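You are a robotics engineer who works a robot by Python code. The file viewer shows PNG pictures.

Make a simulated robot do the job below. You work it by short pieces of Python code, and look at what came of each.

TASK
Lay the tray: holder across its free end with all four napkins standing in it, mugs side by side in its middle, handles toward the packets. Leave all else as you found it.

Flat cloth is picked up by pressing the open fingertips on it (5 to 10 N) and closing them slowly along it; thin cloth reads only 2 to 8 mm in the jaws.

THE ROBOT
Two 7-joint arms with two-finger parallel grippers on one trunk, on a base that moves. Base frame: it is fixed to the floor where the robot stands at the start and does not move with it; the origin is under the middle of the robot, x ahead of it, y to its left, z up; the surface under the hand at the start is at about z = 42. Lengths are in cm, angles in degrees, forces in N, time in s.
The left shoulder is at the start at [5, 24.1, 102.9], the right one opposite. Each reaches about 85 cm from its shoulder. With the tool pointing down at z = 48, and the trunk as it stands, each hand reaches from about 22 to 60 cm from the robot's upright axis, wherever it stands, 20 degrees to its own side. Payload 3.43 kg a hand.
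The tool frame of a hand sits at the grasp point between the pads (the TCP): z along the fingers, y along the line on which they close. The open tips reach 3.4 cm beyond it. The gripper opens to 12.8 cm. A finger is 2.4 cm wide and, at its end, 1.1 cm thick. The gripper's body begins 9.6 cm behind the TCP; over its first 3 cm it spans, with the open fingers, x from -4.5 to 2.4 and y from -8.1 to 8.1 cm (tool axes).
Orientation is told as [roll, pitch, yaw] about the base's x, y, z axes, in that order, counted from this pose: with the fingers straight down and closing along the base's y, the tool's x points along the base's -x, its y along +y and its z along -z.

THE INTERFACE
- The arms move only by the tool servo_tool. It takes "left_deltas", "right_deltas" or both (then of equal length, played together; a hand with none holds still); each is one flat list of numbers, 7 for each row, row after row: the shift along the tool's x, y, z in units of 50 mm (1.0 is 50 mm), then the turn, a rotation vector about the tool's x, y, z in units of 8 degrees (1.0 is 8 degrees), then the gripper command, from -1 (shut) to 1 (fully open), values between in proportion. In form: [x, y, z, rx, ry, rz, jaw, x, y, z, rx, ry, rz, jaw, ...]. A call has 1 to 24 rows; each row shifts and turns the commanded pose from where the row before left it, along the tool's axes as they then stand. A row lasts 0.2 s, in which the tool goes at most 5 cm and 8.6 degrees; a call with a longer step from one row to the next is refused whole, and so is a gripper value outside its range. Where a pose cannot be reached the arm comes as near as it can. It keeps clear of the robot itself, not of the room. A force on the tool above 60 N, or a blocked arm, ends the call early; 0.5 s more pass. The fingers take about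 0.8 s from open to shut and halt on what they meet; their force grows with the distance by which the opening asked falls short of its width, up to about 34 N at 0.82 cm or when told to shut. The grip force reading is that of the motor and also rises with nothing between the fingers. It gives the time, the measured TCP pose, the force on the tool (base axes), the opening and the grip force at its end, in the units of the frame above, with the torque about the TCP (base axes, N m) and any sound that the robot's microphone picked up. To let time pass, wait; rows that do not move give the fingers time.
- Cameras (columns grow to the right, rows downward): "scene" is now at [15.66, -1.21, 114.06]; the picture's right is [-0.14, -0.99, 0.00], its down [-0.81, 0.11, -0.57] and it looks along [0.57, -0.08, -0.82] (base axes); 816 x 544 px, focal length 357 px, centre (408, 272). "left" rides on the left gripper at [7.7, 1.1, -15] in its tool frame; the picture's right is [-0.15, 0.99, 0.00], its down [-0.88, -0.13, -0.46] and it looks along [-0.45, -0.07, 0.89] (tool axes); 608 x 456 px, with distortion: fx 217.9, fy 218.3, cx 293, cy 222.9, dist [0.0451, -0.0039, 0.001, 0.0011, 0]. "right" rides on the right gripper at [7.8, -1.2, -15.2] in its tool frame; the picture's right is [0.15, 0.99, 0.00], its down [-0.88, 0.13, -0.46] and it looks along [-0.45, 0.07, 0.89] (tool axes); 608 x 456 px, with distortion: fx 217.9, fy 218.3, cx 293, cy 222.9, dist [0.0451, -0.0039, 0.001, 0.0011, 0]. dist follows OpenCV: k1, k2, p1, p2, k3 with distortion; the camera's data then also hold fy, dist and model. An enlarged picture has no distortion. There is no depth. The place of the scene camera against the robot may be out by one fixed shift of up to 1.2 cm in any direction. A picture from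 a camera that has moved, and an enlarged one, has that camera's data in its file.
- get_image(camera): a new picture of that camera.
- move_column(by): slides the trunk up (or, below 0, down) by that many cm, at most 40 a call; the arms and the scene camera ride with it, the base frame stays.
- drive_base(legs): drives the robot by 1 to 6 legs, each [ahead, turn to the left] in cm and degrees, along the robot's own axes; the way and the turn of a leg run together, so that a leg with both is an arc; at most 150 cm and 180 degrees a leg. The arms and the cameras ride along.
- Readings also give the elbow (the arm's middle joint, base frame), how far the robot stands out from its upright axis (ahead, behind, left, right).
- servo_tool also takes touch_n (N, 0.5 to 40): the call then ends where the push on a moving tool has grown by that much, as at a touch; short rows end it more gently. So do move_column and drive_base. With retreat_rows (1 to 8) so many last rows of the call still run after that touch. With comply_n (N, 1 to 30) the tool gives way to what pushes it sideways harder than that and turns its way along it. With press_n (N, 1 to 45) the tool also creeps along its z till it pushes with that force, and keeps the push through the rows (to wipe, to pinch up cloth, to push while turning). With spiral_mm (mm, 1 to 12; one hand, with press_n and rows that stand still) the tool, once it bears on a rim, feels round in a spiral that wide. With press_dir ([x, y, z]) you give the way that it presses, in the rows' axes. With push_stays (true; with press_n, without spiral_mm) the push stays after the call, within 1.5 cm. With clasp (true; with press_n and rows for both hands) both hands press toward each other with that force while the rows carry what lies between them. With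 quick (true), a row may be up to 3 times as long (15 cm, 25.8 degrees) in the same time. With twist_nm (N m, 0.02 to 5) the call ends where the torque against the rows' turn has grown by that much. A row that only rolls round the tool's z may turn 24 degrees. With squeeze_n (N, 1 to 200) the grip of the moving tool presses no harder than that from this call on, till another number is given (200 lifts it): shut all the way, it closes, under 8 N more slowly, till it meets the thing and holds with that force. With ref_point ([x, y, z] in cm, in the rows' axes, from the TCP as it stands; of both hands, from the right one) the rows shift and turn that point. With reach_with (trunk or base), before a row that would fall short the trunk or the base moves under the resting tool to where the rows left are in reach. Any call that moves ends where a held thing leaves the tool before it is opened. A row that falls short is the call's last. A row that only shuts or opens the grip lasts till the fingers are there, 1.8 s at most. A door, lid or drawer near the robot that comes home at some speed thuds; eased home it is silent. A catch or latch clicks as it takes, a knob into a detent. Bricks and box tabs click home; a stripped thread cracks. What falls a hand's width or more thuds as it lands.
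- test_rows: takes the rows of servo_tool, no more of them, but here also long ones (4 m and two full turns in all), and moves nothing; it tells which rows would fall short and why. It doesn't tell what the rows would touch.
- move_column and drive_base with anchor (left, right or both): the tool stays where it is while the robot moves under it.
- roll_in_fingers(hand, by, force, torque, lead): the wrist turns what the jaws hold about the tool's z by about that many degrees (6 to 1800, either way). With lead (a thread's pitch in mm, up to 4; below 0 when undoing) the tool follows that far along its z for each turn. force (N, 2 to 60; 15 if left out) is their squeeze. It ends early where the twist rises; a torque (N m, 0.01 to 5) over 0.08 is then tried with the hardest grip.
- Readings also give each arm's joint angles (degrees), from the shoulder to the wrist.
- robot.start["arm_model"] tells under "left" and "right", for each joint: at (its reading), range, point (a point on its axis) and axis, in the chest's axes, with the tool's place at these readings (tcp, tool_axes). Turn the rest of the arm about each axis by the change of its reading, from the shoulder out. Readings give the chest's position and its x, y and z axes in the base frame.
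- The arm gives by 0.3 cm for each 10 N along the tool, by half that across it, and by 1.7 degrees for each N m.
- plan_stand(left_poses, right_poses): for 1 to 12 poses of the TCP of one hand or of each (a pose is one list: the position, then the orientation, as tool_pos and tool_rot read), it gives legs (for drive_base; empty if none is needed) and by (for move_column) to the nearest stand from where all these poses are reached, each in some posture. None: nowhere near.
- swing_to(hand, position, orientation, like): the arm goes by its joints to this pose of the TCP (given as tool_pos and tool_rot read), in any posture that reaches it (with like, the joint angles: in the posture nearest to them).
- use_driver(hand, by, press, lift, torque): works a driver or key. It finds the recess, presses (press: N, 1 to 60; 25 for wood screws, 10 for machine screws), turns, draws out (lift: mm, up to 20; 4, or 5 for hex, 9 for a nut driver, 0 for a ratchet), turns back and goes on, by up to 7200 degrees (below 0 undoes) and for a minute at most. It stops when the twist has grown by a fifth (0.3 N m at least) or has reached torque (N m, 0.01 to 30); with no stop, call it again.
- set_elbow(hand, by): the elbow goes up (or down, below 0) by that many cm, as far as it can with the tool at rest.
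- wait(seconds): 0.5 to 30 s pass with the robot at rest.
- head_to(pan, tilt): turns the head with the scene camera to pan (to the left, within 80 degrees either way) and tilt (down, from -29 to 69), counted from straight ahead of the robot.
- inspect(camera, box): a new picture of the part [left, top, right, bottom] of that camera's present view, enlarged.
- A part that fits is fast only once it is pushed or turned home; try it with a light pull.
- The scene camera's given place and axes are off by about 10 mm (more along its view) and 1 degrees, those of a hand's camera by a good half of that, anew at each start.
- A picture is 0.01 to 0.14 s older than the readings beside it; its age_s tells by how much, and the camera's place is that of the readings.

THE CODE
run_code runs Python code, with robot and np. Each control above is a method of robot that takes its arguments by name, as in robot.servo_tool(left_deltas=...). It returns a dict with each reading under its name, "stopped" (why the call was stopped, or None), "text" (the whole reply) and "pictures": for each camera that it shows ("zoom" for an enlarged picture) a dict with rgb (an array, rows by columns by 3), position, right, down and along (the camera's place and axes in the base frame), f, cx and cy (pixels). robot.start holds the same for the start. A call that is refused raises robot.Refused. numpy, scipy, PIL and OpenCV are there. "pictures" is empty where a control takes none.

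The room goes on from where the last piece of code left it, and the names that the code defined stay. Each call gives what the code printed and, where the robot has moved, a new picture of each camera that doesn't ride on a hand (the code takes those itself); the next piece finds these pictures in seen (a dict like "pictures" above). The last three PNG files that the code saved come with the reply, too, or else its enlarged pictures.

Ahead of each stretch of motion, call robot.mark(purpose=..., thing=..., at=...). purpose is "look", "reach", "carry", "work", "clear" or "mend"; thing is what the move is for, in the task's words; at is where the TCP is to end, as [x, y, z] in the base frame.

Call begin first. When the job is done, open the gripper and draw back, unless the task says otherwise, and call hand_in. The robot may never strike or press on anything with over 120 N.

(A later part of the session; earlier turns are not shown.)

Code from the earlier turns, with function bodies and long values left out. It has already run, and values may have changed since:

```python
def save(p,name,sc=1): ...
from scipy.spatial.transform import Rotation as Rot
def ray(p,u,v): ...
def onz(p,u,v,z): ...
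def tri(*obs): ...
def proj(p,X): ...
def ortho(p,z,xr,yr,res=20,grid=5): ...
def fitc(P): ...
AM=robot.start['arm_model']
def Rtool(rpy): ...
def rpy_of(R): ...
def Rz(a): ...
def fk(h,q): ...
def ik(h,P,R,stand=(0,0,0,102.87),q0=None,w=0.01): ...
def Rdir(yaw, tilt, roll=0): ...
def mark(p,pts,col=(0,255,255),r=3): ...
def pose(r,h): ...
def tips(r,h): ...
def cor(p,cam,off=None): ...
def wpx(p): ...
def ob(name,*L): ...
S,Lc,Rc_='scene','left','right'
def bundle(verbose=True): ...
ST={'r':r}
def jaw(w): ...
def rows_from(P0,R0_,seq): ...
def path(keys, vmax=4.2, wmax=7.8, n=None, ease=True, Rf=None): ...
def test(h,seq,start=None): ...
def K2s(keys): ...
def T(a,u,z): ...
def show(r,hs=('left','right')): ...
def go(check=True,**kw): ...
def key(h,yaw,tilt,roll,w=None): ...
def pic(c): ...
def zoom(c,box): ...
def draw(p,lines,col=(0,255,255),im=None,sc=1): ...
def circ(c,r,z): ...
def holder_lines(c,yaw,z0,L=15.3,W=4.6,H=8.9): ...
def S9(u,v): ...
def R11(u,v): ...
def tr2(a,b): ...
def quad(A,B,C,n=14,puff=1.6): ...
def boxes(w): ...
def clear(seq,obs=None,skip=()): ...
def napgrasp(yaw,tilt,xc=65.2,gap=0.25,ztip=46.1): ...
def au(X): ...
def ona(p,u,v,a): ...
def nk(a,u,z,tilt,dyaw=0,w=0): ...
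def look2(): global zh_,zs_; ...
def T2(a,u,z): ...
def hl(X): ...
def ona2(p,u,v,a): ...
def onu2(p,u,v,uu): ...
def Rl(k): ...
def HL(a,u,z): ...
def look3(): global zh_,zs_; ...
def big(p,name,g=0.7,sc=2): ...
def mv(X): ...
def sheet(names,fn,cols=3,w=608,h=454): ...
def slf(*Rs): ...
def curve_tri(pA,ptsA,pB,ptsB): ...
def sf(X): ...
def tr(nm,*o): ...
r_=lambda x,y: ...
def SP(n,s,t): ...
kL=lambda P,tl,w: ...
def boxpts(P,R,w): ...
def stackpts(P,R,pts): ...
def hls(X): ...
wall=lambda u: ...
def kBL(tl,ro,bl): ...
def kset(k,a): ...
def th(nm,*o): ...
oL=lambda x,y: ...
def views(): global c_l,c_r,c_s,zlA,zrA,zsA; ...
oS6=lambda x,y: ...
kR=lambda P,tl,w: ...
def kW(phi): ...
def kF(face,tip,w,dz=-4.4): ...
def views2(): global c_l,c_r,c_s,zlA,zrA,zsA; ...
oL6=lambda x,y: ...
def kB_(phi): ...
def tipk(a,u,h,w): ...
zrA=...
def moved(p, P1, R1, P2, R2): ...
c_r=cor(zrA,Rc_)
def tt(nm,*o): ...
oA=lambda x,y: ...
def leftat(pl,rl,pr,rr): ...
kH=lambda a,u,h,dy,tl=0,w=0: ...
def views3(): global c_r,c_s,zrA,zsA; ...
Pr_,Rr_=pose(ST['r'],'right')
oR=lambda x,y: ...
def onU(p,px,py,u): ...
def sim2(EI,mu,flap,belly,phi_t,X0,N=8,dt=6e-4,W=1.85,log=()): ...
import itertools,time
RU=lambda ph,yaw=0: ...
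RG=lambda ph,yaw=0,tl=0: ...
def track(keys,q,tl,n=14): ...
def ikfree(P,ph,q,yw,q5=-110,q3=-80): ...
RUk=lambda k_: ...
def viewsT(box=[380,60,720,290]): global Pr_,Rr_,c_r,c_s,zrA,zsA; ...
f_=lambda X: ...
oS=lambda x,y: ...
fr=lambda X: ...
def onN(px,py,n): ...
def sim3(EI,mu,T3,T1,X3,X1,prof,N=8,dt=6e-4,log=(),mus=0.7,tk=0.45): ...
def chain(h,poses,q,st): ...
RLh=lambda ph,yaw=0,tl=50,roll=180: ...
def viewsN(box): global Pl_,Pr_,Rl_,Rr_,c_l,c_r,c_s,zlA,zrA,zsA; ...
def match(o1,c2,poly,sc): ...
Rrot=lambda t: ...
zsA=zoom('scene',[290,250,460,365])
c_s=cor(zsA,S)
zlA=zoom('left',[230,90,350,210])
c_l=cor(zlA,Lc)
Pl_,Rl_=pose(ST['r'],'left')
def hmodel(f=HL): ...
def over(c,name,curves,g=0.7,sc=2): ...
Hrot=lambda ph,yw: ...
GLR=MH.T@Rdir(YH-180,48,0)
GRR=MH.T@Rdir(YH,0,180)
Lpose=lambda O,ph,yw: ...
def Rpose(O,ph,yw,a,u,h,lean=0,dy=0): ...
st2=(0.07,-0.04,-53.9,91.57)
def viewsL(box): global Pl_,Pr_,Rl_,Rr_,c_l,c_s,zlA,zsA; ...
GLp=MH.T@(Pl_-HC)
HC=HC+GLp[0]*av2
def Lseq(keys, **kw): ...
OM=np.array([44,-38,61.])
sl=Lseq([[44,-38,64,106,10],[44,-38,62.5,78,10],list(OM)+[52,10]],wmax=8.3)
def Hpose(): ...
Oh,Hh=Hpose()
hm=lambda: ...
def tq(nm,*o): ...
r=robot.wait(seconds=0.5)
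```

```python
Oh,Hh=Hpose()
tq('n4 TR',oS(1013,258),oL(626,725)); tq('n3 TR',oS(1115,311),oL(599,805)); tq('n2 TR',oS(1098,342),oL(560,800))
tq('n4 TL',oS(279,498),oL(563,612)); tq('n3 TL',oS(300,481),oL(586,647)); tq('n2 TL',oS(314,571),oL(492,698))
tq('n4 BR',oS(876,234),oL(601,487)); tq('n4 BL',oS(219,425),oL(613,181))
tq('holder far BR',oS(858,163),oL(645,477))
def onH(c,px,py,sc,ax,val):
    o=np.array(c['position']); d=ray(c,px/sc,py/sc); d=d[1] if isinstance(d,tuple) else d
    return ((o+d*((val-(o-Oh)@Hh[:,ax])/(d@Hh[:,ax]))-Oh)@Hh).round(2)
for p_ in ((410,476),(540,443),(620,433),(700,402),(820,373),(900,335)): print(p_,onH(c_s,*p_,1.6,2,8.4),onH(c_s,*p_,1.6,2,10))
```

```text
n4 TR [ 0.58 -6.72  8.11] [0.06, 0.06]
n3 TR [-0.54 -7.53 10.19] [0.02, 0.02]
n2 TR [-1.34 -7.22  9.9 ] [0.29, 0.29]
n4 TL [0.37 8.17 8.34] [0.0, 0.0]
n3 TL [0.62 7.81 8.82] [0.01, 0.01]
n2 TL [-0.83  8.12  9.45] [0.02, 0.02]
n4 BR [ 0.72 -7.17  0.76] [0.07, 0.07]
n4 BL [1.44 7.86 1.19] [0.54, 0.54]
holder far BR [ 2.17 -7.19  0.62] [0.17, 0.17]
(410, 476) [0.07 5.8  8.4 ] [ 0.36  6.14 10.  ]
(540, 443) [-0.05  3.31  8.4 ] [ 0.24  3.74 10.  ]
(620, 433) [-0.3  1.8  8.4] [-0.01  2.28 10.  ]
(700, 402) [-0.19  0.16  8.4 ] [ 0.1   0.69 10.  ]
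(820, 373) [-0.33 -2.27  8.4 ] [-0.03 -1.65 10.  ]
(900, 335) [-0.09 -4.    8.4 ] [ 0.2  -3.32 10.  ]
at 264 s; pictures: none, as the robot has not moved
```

```python
def Rpose(O,ph,yw,a,u,h,lean=0,dy=0,tu=0):
    # tips at (a,u,h) of the holder; lean: tips toward the far wall; tu: tips toward +u
    R=Hrot(ph,yw)@Rz(dy)@Rot.from_euler('y',-lean,degrees=True).as_matrix()@Rot.from_euler('x',tu,degrees=True).as_matrix()@GRR
    return np.array(O)+Hrot(ph,yw)@np.array([a,u,h])-3.4*R[:,2],R
print((Hrot(0,0).T@Rpose(HC,0,0,0,0,0,0,0,90)[1]).round(2))
qL=np.array(ST['r']['left_joint angles']); qR=np.array(ST['r']['right_joint angles']); Rh=Rz(-53.9)
for Or,yw,ph in (([50,4,62],-25,60),([48,4,62],-40,60),([52,8,62],-35,45)):
    O=Rh@np.array(Or,float); print(Or,O.round(0),yw,ph,'L'); chain('left',[Lpose(O,ph,yw),Lpose(O-[0,0,4],25,yw),Lpose(O-[0,0,8],0,yw)],qL,st2)
    print(' R'); chain('right',[Rpose(O,ph,yw,3,0,19,-20),Rpose(O,ph,yw,0.8,0,10,0),Rpose(O,ph,yw,0,-9,13,0,0,50),Rpose(O,ph,yw,-0.5,-11,7,0,0,85),Rpose(O,ph,yw,-0.5,-5,7,0,0,85),Rpose(O,ph,yw,-0.5,-4,14,0,0,45),Rpose(O-[0,0,4],25,yw,-0.5,1.5,13,0,0,-5),Rpose(O-[0,0,8],0,yw,-0.5,1.5,13,0,0,-5),Rpose(O-[0,0,8],0,yw,-0.5,0,18,0,0,0)],qR,st2)
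```

```text
[[ 0.  1.  0.]
 [ 0.  0.  1.]
 [ 1.  0. -0.]]
[50, 4, 62] [ 33. -38.  62.] -25 60 L
    [33.0, -30.0, 66.0] [42.0, 65.0, -77.0, 128.0, -6.0, -16.0, -2.0] 0.0 [51.0, 18.0, 81.0]
    [35.0, -32.0, 64.0] [49.0, 57.0, -65.0, 114.0, 85.0, -39.0, -55.0] 0.01 [51.0, 13.0, 80.0]
    [37.0, -35.0, 61.0] [53.0, 44.0, -63.0, 89.0, 105.0, -60.0, -60.0] 0.0 [50.0, 6.0, 78.0]
 R
    [22.0, -25.0, 77.0] [96.0, -1.0, -86.0, 129.0, -116.0, 113.0, 32.0] 0.0 [4.0, -42.0, 95.0]
    [26.0, -29.0, 69.0] [94.0, -6.0, -114.0, 125.0, -146.0, 109.0, 41.0] 0.0 [6.0, -40.0, 93.0]
    [15.0, -35.0, 70.0] [29.0, 72.0, -62.0, 140.0, -162.0, 14.0, -27.0] 0.02 [-36.0, -40.0, 82.0]
    [17.0, -42.0, 65.0] [75.0, 53.0, -117.0, 87.0, -162.0, -57.0, -16.0] 0.01 [-24.0, -48.0, 85.0]
    [22.0, -38.0, 65.0] [73.0, 47.0, -114.0, 90.0, -159.0, -48.0, -19.0] 0.0 [-21.0, -48.0, 84.0]
    [19.0, -31.0, 70.0] [14.0, 52.0, -49.0, 142.0, -162.0, 36.0, -40.0] 1.46 [-32.0, -37.0, 72.0]
    [29.0, -31.0, 73.0] [78.0, -1.0, -76.0, 102.0, -125.0, 113.0, -1.0] 0.0 [3.0, -41.0, 86.0]
    [34.0, -37.0, 70.0] [80.0, -8.0, -68.0, 61.0, -113.0, 109.0, -29.0] 0.0 [6.0, -39.0, 87.0]
    [32.0, -38.0, 75.0] [82.0, -3.0, -63.0, 67.0, -109.0, 112.0, -28.0] 0.0 [4.0, -41.0, 88.0]
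[48, 4, 62] [ 32. -36.  62.] -40 60 L
    [34.0, -29.0, 66.0] [58.0, 69.0, -91.0, 119.0, -22.0, 9.0, 16.0] 0.0 [52.0, 18.0, 85.0]
    [35.0, -32.0, 64.0] [98.0, 52.0, -125.0, 104.0, -28.0, 27.0, 67.0] 0.0 [53.0, 7.0, 93.0]
    [36.0, -34.0, 61.0] [94.0, 35.0, -125.0, 77.0, -19.0, 52.0, 79.0] 0.0 [51.0, -1.0, 92.0]
 R
    [25.0, -21.0, 77.0] [104.0, -16.0, -89.0, 113.0, -105.0, 113.0, 47.0] 0.0 [9.0, -35.0, 98.0]
    [27.0, -26.0, 69.0] [98.0, -21.0, -112.0, 110.0, -127.0, 113.0, 54.0] 0.35 [10.0, -33.0, 95.0]
    [16.0, -29.0, 70.0] [116.0, -21.0, -140.0, 142.0, -162.0, 98.0, 89.0] 10.05 [9.0, -32.0, 103.0]
    [16.0, -36.0, 65.0] [127.0, -21.0, -136.0, 142.0, -162.0, 85.0, 90.0] 27.76 [7.0, -30.0, 108.0]
    [21.0, -34.0, 65.0] [131.0, -21.0, -132.0, 142.0, -162.0, 82.0, 90.0] 25.42 [7.0, -29.0, 109.0]
    [20.0, -26.0, 70.0] [117.0, -21.0, -137.0, 142.0, -162.0, 97.0, 86.0] 4.66 [9.0, -32.0, 103.0]
    [30.0, -29.0, 73.0] [102.0, -7.0, -96.0, 94.0, -99.0, 96.0, 24.0] 0.0 [6.0, -39.0, 98.0]
    [33.0, -35.0, 70.0] [93.0, -5.0, -90.0, 64.0, -88.0, 96.0, -8.0] 0.0 [5.0, -40.0, 93.0]
    [31.0, -36.0, 75.0] [97.0, 2.0, -85.0, 73.0, -85.0, 97.0, -6.0] 0.0 [2.0, -43.0, 95.0]
[52, 8, 62] [ 37. -37.  62.] -35 45 L
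    [39.0, -30.0, 67.0] [16.0, 46.0, -20.0, 112.0, 89.0, -56.0, -95.0] 0.01 [45.0, 17.0, 71.0]
    [40.0, -32.0, 64.0] [30.0, 41.0, -28.0, 98.0, 90.0, -71.0, -83.0] 0.0 [46.0, 11.0, 72.0]
    [42.0, -35.0, 61.0] [46.0, 29.0, -36.0, 69.0, 92.0, -88.0, -77.0] 0.0 [46.0, 2.0, 74.0]
 R
    [31.0, -26.0, 81.0] [104.0, -7.0, -82.0, 95.0, -99.0, 103.0, 18.0] 0.0 [5.0, -39.0, 99.0]
    [33.0, -29.0, 72.0] [100.0, -10.0, -102.0, 102.0, -122.0, 98.0, 30.0] 0.0 [7.0, -38.0, 96.0]
    [22.0, -33.0, 73.0] [75.0, 55.0, -96.0, 142.0, -162.0, 41.0, 10.0] 0.01 [-25.0, -48.0, 86.0]
    [22.0, -39.0, 67.0] [66.0, 55.0, -102.0, 100.0, -162.0, -35.0, -2.0] 0.0 [-26.0, -47.0, 83.0]
    [27.0, -36.0, 67.0] [64.0, 46.0, -99.0, 99.0, -160.0, -28.0, -4.0] 0.0 [-21.0, -47.0, 81.0]
    [26.0, -30.0, 73.0] [76.0, 38.0, -93.0, 140.0, -161.0, 61.0, 15.0] 0.0 [-16.0, -49.0, 85.0]
    [35.0, -30.0, 73.0] [86.0, -12.0, -82.0, 82.0, -120.0, 107.0, 6.0] 0.0 [8.0, -37.0, 90.0]
    [38.0, -36.0, 70.0] [86.0, -20.0, -73.0, 37.0, -109.0, 102.0, -28.0] 0.01 [10.0, -34.0, 90.0]
    [37.0, -37.0, 75.0] [88.0, -12.0, -68.0, 50.0, -106.0, 106.0, -23.0] 0.0 [8.0, -38.0, 91.0]
at 264 s; pictures: none, as the robot has not moved
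```

```python
from scipy.spatial.transform import Slerp
def dense(ps,n=3):
    out=[ps[0]]
    for (P0,R0_),(P1,R1) in zip(ps[:-1],ps[1:]):
        s=Slerp([0,1],Rot.from_matrix([R0_,R1]))
        out+=[(P0+(P1-P0)*t,s(t).as_matrix()) for t in np.linspace(0,1,n+1)[1:]]
    return out
def score(h,ps,q):
    rg=np.array(AM[h]['range']); mm=99;em=0;jm=0;s6=999;qs=[]
    for i,(P,R) in enumerate(dense(ps,2)):
        q2,e,_=ik(h,P,R,st2,q); mm=min(mm,np.minimum(q2-rg[:,0],rg[:,1]-q2).min()); em=max(em,e); s6=min(s6,abs(q2[5]))
        if i: jm=max(jm,np.abs(q2-q).max())
        q=q2; qs.append(q)
    return mm,em,jm,s6,qs
def Rkeys(O,yw,ph,O2):
    return [Rpose(O,ph,yw,0.8,0,13),Rpose(O,ph,yw,0,-9,14,0,0,45),Rpose(O,ph,yw,0,-11,7,0,0,82),Rpose(O,ph,yw,0,-5.3,7,0,0,82),Rpose(O,ph,yw,-0.5,-5,14,0,0,40),Rpose((O+O2)/2,ph/2,yw,-0.5,1.5,13,0,0,-8),Rpose(O2,0,yw,-0.5,1.5,13,0,0,-8),Rpose(O2,0,yw,-0.5,0.5,18,0,0,0)]
res=[]; t0=time.time()
for x_,y_,z_,yw in itertools.product([48,54],[-4,4],[58,66],[-35,-20,-5]):
    O=Rh@np.array([x_,y_,z_],float); O2=Rh@np.array([min(x_,48)-2,y_,54.]); ph=38
    a_=score('right',Rkeys(O,yw,ph,O2),np.array([80,15,-85,110,-130,80,-10.])); b_=score('left',[Lpose(OM,55,10),Lpose(O,ph,yw),Lpose(O2,0,yw)],qL)
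    res.append(((x_,y_,z_,yw),a_,b_)); print((x_,y_,z_,yw),'R',np.round(a_[:4],1),'L',np.round(b_[:4],1))
print(time.time()-t0)
```

```text
(48, -4, 58, -35) R [ 2.   3.6 95.  20. ] L [13.  0. 55. 24.]
(48, -4, 58, -20) R [ 2.   1.2 70.  30. ] L [13.  0. 35. 37.]
(48, -4, 58, -5) R [ 2.   0.1 59.  45. ] L [12.  0. 29. 49.]
(48, -4, 66, -35) R [ 2.   4.2 83.  17. ] L [13.  0. 53. 38.]
(48, -4, 66, -20) R [ 2.  1. 57. 39.] L [ 9.  0. 27. 45.]
(48, -4, 66, -5) R [ 3.  0. 48. 55.] L [ 6.  0. 24. 52.]
(48, 4, 58, -35) R [ 2.   2.7 53.   0. ] L [13.  0. 77. 29.]
(48, 4, 58, -20) R [ 2.  0. 62. 29.] L [12.  0. 44. 24.]
(48, 4, 58, -5) R [ 3.  0. 59. 48.] L [ 8.  0. 36. 41.]
(48, 4, 66, -35) R [ 2.   3.7 68.  15. ] L [12.  0. 68. 33.]
(48, 4, 66, -20) R [ 2.  0. 48. 43.] L [ 8.  0. 39. 36.]
(48, 4, 66, -5) R [ 5.  0. 47. 59.] L [ 2.   0.7 28.  43. ]
(54, -4, 58, -35) R [ 2.  0. 82. 27.] L [13.  0. 65. 34.]
(54, -4, 58, -20) R [ 2.  0. 64. 37.] L [13.  0. 31. 32.]
(54, -4, 58, -5) R [  2.  22. 110.  49.] L [13.  0. 24. 48.]
(54, -4, 66, -35) R [ 2.  0. 64. 30.] L [13.  0. 56. 38.]
(54, -4, 66, -20) R [ 7.  0. 51. 47.] L [13.  0. 32. 44.]
(54, -4, 66, -5) R [ 2.   0.9 56.  47. ] L [13.  0. 21. 50.]
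(54, 4, 58, -35) R [ 2.  0. 77. 21.] L [13.  0. 81. 27.]
(54, 4, 58, -20) R [ 2.  0. 51. 35.] L [13.  0. 38. 20.]
(54, 4, 58, -5) R [ 2.   1.6 62.  53. ] L [13.  0. 31. 39.]
(54, 4, 66, -35) R [ 2.  0. 56. 26.] L [13.  0. 65. 31.]
(54, 4, 66, -20) R [ 2.  0. 42. 49.] L [13.  0. 45. 35.]
(54, 4, 66, -5) R [ 3.  0. 51. 65.] L [11.  0. 24. 42.]
18.49667263031006
at 264 s; pictures: none, as the robot has not moved
```

```python
O2=Rh@np.array([53,1,61.]); YW2=-14; PH2=42
Pe,Re=Rpose(O2,PH2,YW2,3.6,0.3,20.5,10,0); print(O2.round(1),Pe.round(1))
def seqTo(h,ps,w,n=None,vmax=4.0,wmax=7.8):
    # smooth path through poses ps (after the present one), openings w
    P0,R0_=pose(ST['r'],h); Ps=[P0]+[p for p,_ in ps]; Rs=[R0_]+[r_ for _,r_ in ps]; Rm=Rs[len(Rs)//2]
    rv=[Rot.from_matrix(Rm.T@R).as_rotvec(degrees=True) for R in Rs]; w=np.broadcast_to(w,len(Ps))
    return path([list(p)+list(v)+[x] for p,v,x in zip(Ps,rv,w)],Rf=lambda k_:Rm@Rot.from_rotvec(k_[3:6],degrees=True).as_matrix(),n=n,vmax=vmax,wmax=wmax)
sr=seqTo('right',[(Pe,Re)],0); n=len(sr)+3
sl=Lseq([list(OM)+[52,10],list(O2)+[PH2,YW2]],n=n-2); sl=[(Pl_,Rl_,-1)]*2+sl; sr=sr+[sr[-1]]*3
for (P,R,_),(P2,R2,_) in list(zip(sl,sr))[::2]:
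    H=R@GLR.T; O_=P-H@GLp; tip=P2+3.4*R2[:,2]; b=tip+np.array([0,0,-7.5])+R2[:,2]*np.array([1,1,0])*3.5; print(((b-O_)@H).round(1),end=' ')
robot.mark(purpose='carry',thing='napkin',at=list(map(float,Pe)))
r=go(left=sl,right=sr)
def views(box,lb=[200,100,400,290]):
    global zsA,zlA,zrA,c_s,c_l,c_r,Pr_,Rr_,Pl_,Rl_,Oh,Hh
    zsA=zoom('scene',box); big(zsA,'zs.png',0.6,1.6); zlA=zoom('left',lb); big(zlA,'zl.png',0.7,2); zrA=zoom('right',[220,90,400,290]); big(zrA,'zr.png',0.7,1.9)
    c_s=cor(zsA,S); c_l=cor(zlA,Lc); c_r=cor(zrA,Rc_); Pr_,Rr_=pose(ST['r'],'right'); Pl_,Rl_=pose(ST['r'],'left'); Oh,Hh=Hpose()
    print('right tips in holder',((Pr_+3.4*Rr_[:,2]-Oh)@Hh).round(2))
if r: views([390,150,630,320])
```

```text
[ 32.  -42.2  61. ] [ 21.8 -33.1  80.7]
[ -9.1 -11.4  20.8] [-7.3 -9.2 19.6] [-4.4 -6.7 17.1] [-1.8 -3.7 15.5] [-0.1 -1.2 14.4] [ 0.5  0.  13.3] t 266.2 stopped None chest [-0.01, -0.04, 90.75] base [0.02, -0.37, -53.9]
left [32.14, -35.22, 66.08] [53.2, -34.1, -167.3] F [1.1, 0.4, -1.1] T [0.09, -0.02, 0.0] open 4.51 grip 27.6 q [51.0, 52.4, -73.5, 126.1, 27.9, -38.4, -9.1]
right [21.68, -33.09, 80.9] [51.8, 0.4, -130.0] F [-0.1, -0.8, 1.0] T [0.01, 0.02, 0.02] open 0.18 grip 20.5 q [101.2, 22.2, -86.4, 140.3, -128.0, 99.0, 11.6]
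["left joints allow a turn about the tool's z of: [250.0, -250.0]", "right joints allow a turn about the tool's z of: [170.0, -230.0]"]
right tips in holder [ 3.44  0.06 20.96]
at 266 s; pictures: scene, zs.png, zl.png, zr.png
```

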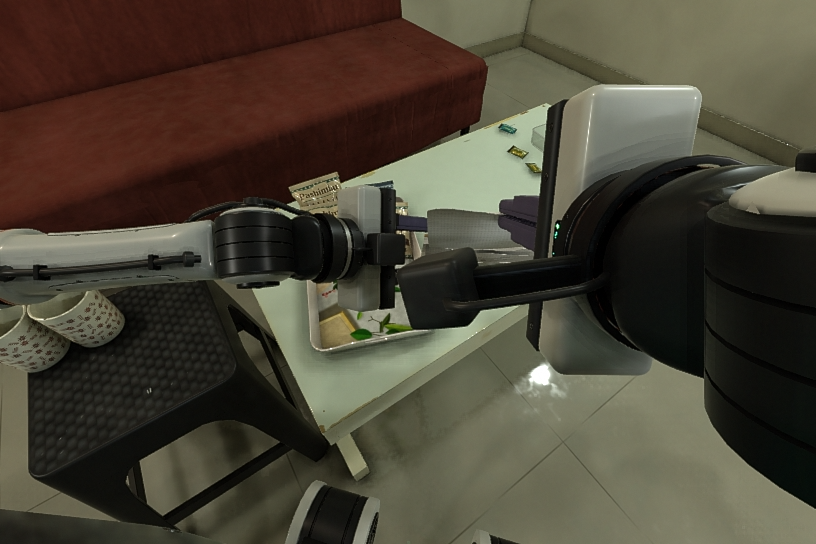

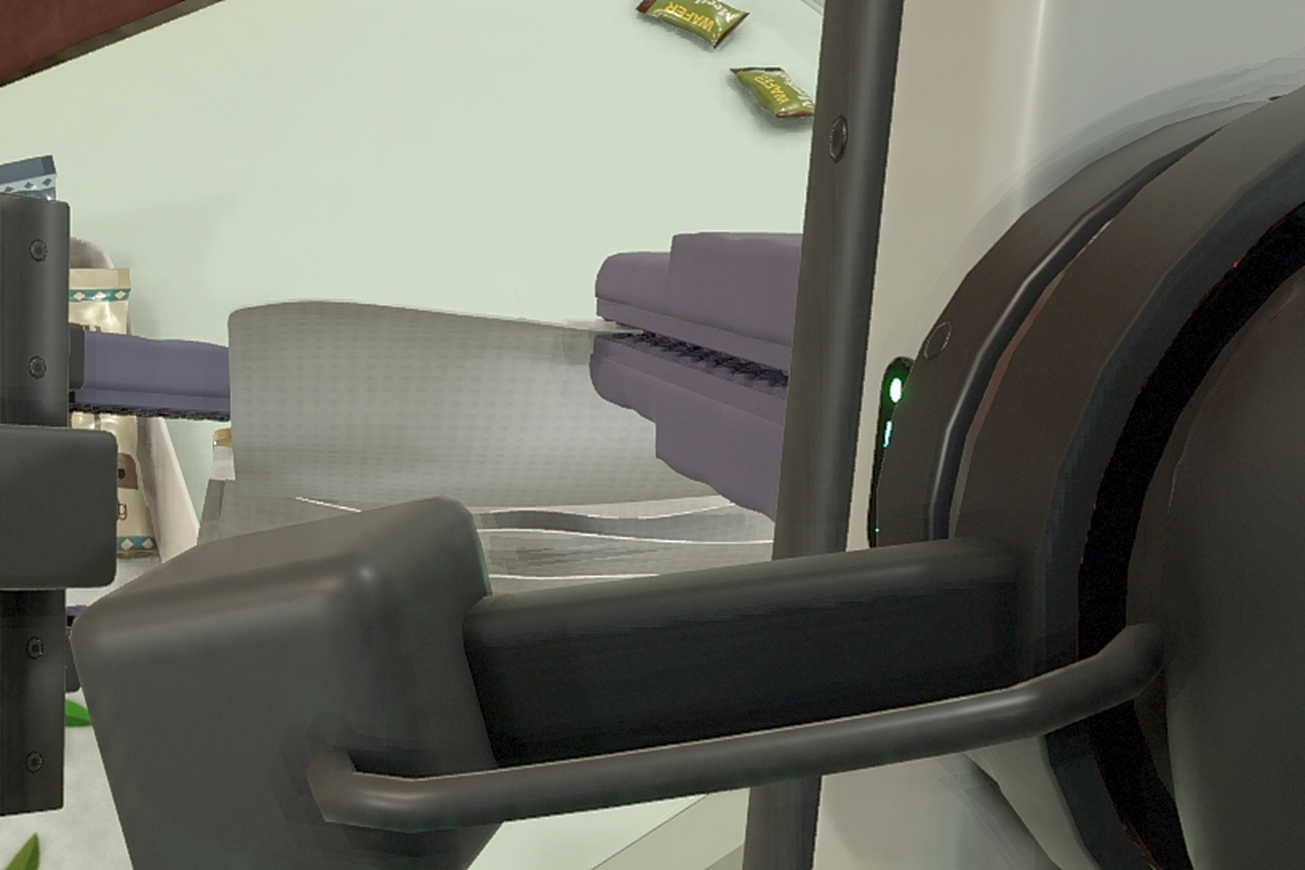

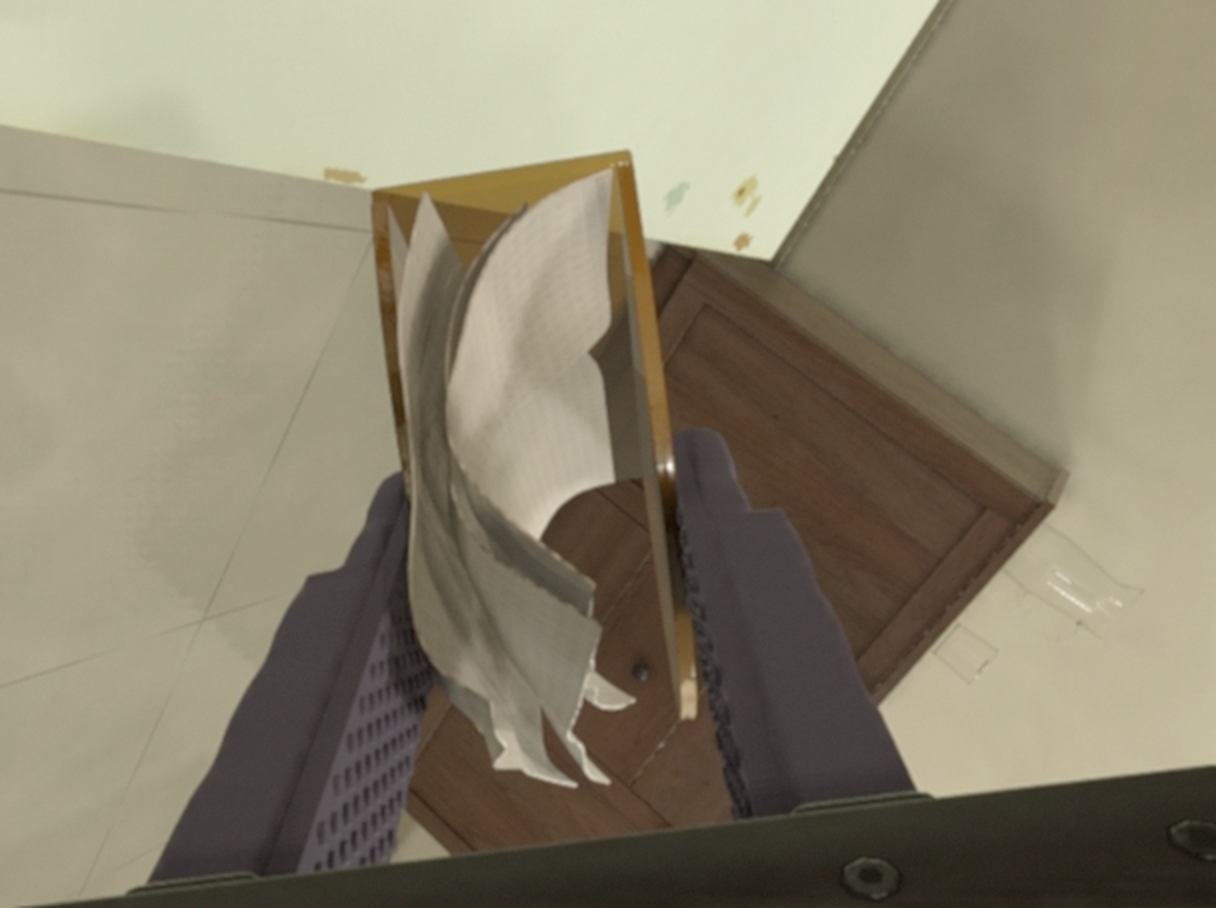

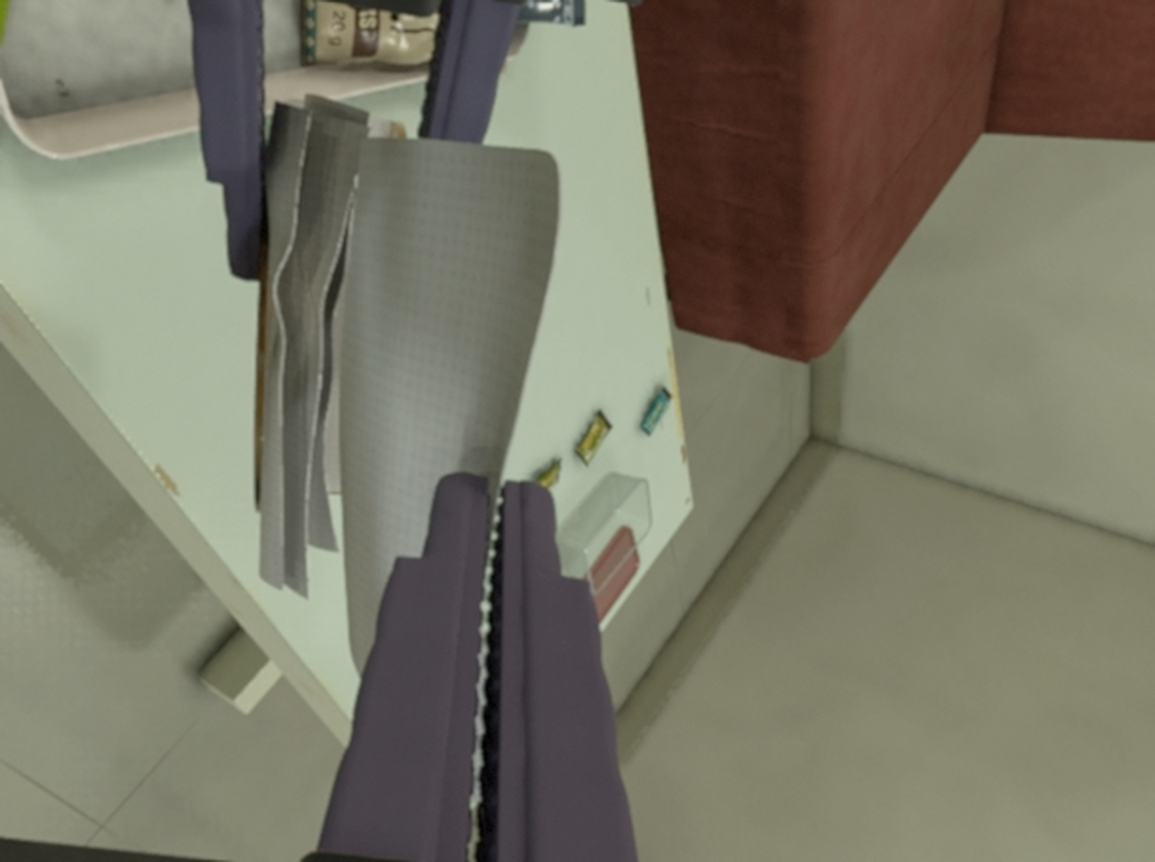

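```python
tq('B',oS(234,479),oR(360,139)); tq('A',oS(229,316),oR(548,152))
polyR=[(360,139),(352,220),(343,320),(340,420),(343,520),(350,620),(358,672)]
for p_ in ((320,497),(480,506),(580,505),(680,498)):
    X,e=match(oS(*p_),c_r,polyR,1.9); print(p_,((X-Oh)@Hh).round(2),e)
tq('n4 TL',oL(594,583),oR(368,113)); tq('n3 TL',oL(600,625),oR(368,122)); tq('n4 TR',oL(636,700),oR(338,552)); tq('n3 TR',oL(610,783),oR(307,598)); tq('n2 TR',oL(578,786),oR(283,589))
```

```text
B [ 1.12  6.68 -6.28] [0.39, 0.39]
A [ 3.79  7.86 18.84] [0.23, 0.23]
(320, 497) [0.57 4.95 2.59] 0.01
(480, 506) [0.35 0.98 5.7 ] 0.0
(580, 505) [ 0.4  -1.34  7.03] 0.0
(680, 498) [ 0.66 -4.53  4.68] 0.01
n4 TL [0.76 7.63 7.92] [0.17, 0.17]
n3 TL [0.76 7.41 8.53] [0.18, 0.18]
n4 TR [ 0.8  -7.24  7.46] [0.13, 0.13]
n3 TR [-0.28 -8.06  9.64] [0.12, 0.12]
n2 TR [-1.15 -7.75  9.64] [0.08, 0.08]
at 266 s; pictures: none, as the robot has not moved
```

```python
for p_ in polyR: print(p_,onH(c_r,*p_,1.9,2,13.6),onH(c_r,*p_,1.9,2,14.6))
for p_ in ((234,479),(320,497),(480,506),(580,505),(680,498)): print(p_,onH(c_s,*p_,1.6,2,13.6))
for p_ in ((345,260),(330,330),(322,420),(327,500)): print('n4 top',onH(c_r,*p_,1.9,2,7.8))
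for p_ in ((352,200),(325,290),(320,360),(310,470),(306,560)): print('n3 top',onH(c_r,*p_,1.9,2,9.0))
print('right cam',((np.array(c_r['position'])-Oh)@Hh).round(1))
```

```text
(360, 139) [ 0.16  7.14 13.6 ] [ 0.12  7.18 14.6 ]
(352, 220) [ 0.1   5.21 13.6 ] [ 0.06  5.32 14.6 ]
(343, 320) [ 0.04  2.63 13.6 ] [1.00e-02 2.84e+00 1.46e+01]
(340, 420) [ 0.15 -0.17 13.6 ] [ 0.11  0.15 14.6 ]
(343, 520) [ 0.44 -3.24 13.6 ] [ 0.39 -2.81 14.6 ]
(350, 620) [ 0.88 -6.64 13.6 ] [ 0.81 -6.08 14.6 ]
(358, 672) [ 1.27 -8.56 13.6 ] [ 1.19 -7.92 14.6 ]
(234, 479) [ 0.79  7.75 13.6 ]
(320, 497) [ 0.42  5.85 13.6 ]
(480, 506) [ 0.27  2.33 13.6 ]
(580, 505) [ 0.32  0.13 13.6 ]
(680, 498) [ 0.51 -2.05 13.6 ]
n4 top [0.2 3.3 7.8]
n4 top [-0.14  1.02  7.8 ]
n4 top [-0.22 -2.08  7.8 ]
n4 top [ 0.13 -5.03  7.8 ]
n3 top [0.24 5.25 9.  ]
n3 top [-0.39  2.52  9.  ]
n3 top [-0.42  0.3   9.  ]
n3 top [-0.54 -3.48  9.  ]
n3 top [-0.5  -6.87  9.  ]
right cam [-1.   8.2 39.9]
at 266 s; pictures: none, as the robot has not moved
```

```python
def RP(a,u,h,lean=0,dy=0,tu=0):
    R=Hh@Rz(dy)@Rot.from_euler('y',-lean,degrees=True).as_matrix()@Rot.from_euler('x',tu,degrees=True).as_matrix()@GRR
    return Oh+Hh@np.array([a,u,h])-3.4*R[:,2],R
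print((Rz(-2.5)@np.array([0,7,0])).round(2))
ps=[RP(4.3,0.1,19.8,10,-2.5),RP(4.65,0.1,17.8,10,-2.5),RP(4.65,0.1,15.8,10,-2.5),RP(4.3,0.1,14.8,10,-2.5)]
sr=seqTo('right',ps,0,vmax=1.1); print(len(sr))
robot.mark(purpose='carry',thing='napkin',at=list(map(float,ps[-1][0])))
r=go(right=sr)
if r: views([390,150,630,320])
```

```text
[0.31 6.99 0.  ]
8
t 268.2 stopped None chest [-0.01, -0.04, 90.75] base [0.02, -0.37, -53.9]
right [25.38, -36.19, 76.7] [51.7, 0.9, -132.9] F [-0.5, -0.1, 0.9] T [0.04, 0.04, 0.02] open 0.18 grip 20.5 q [96.3, 20.9, -93.8, 131.6, -137.7, 93.7, 10.4]
["right joints allow a turn about the tool's z of: [190.0, -240.0]"]
right tips in holder [4.260e+00 1.000e-02 1.463e+01]
at 269 s; pictures: scene, zs.png, zl.png, zr.png
```

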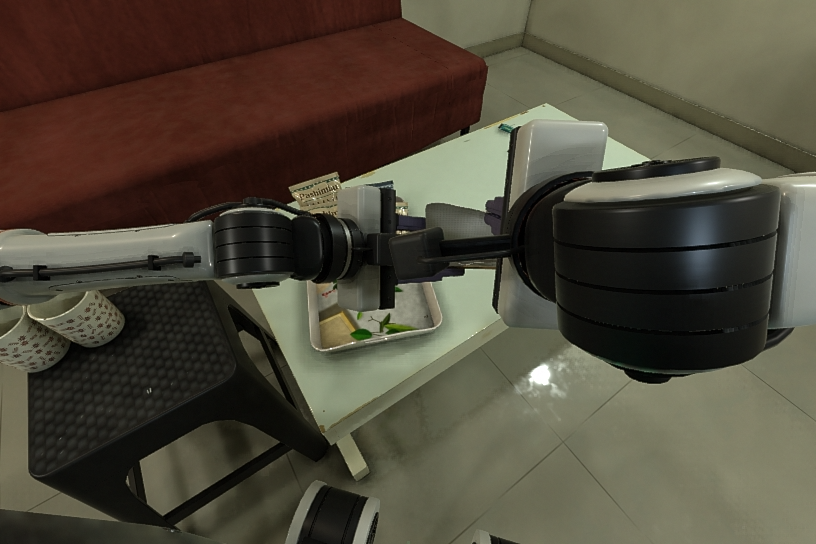

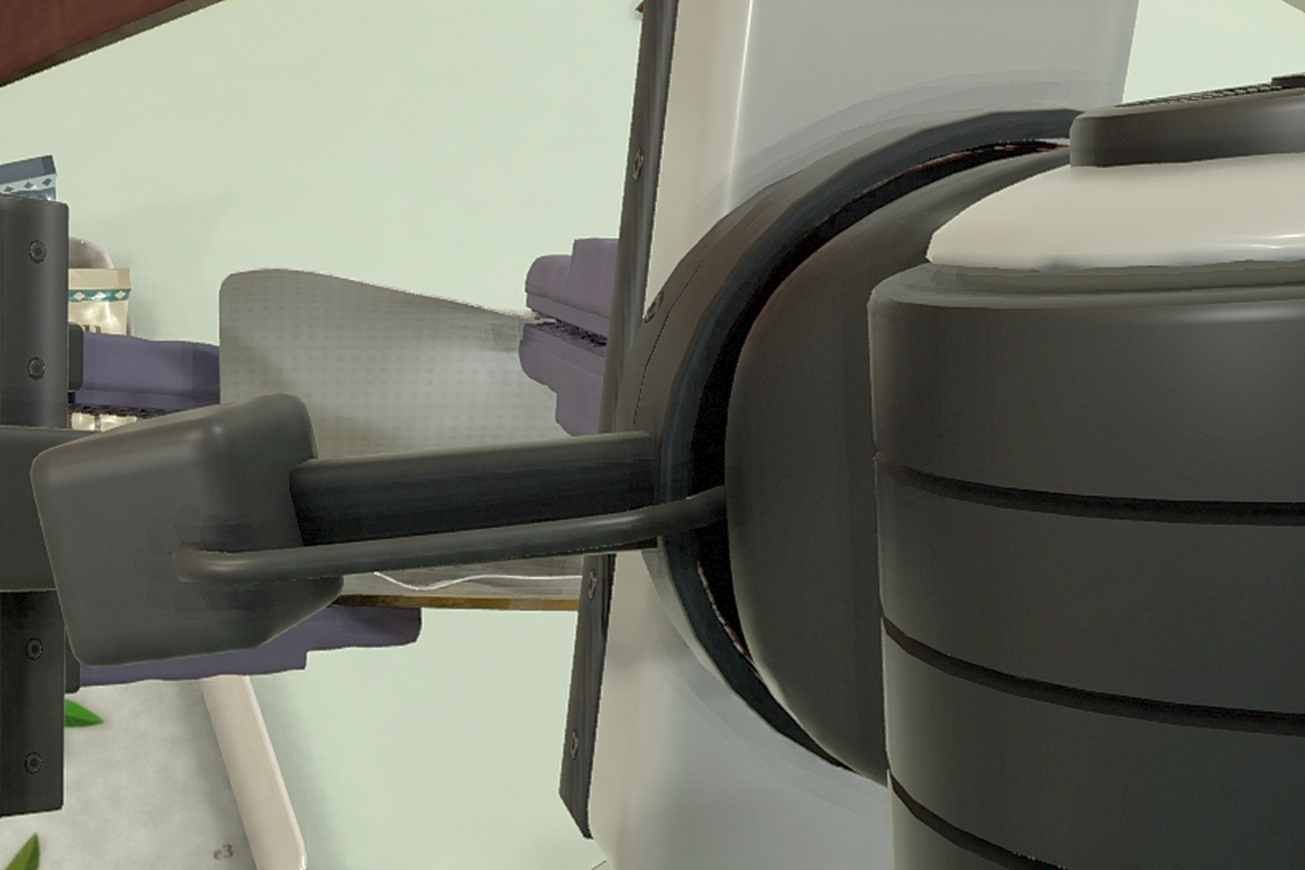

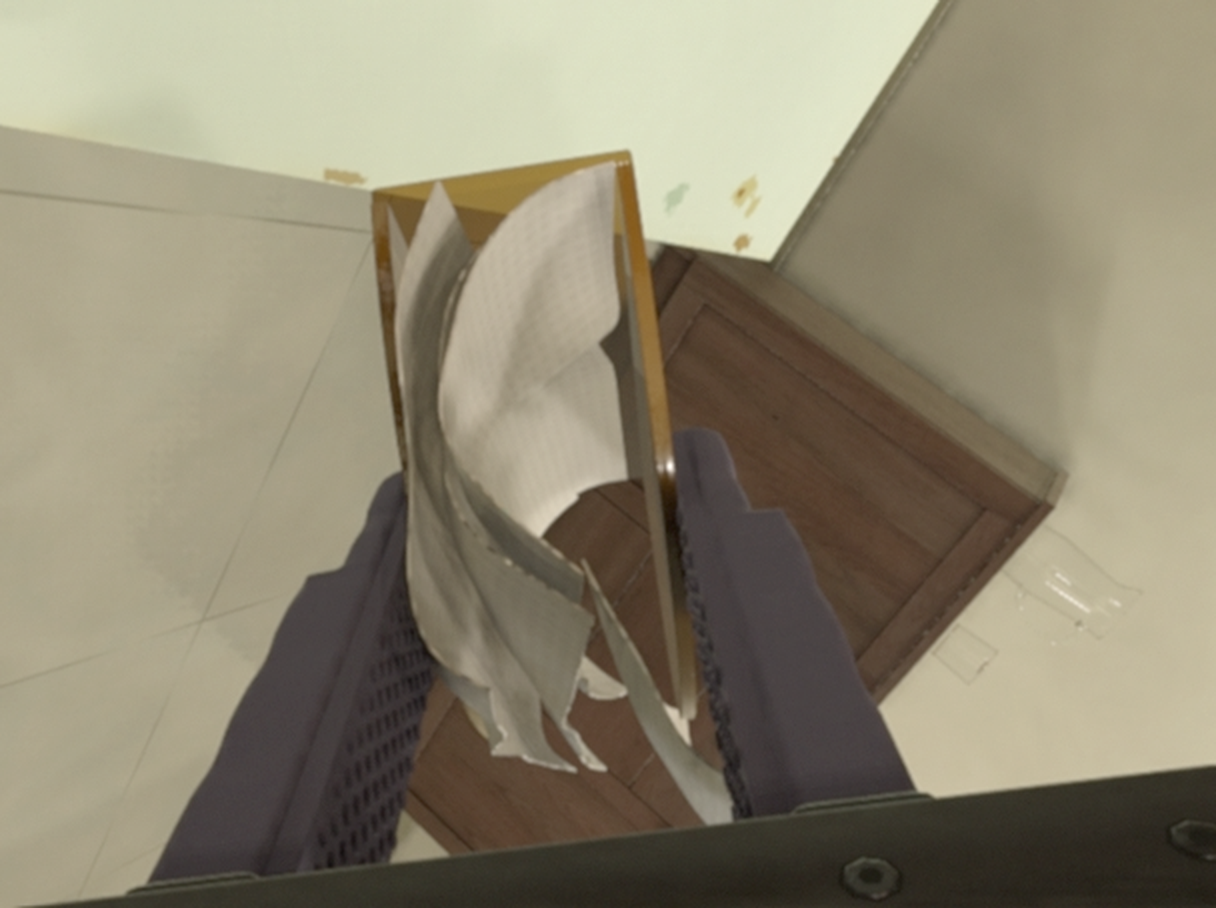

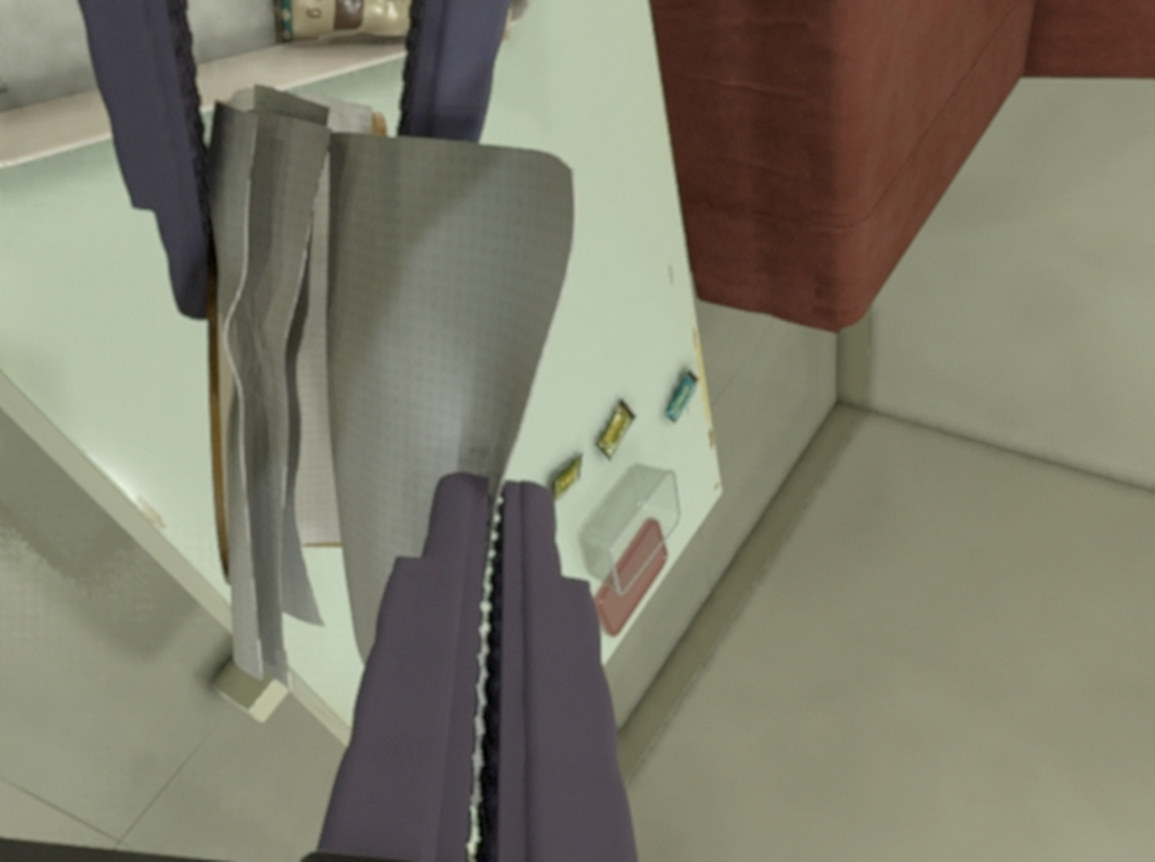

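```python
ps=[RP(3.7,0.1,13.6,12,-2),RP(2.7,0.1,12.3,14,-1),RP(1.7,0.1,11.2,15,0),RP(1.2,0.1,10.6,15,0)]
sr=seqTo('right',ps,0,vmax=1.0); print(len(sr))
robot.mark(purpose='carry',thing='napkin',at=list(map(float,ps[-1][0])))
r=go(right=sr)
if r: views([390,150,630,320])
```

```text
7
t 270.5 stopped None chest [-0.01, -0.04, 90.75] base [0.02, -0.37, -53.9]
right [25.44, -36.5, 71.45] [56.4, -0.2, -130.8] F [-0.7, -0.9, 0.5] T [0.02, 0.03, 0.02] open 0.18 grip 20.5 q [90.4, 20.7, -104.3, 132.3, -154.6, 91.9, 13.9]
["right joints allow a turn about the tool's z of: [170.0, -170.0]"]
right tips in holder [ 1.24 -0.08 10.6 ]
at 272 s; pictures: scene, zs.png, zl.png, zr.png
```

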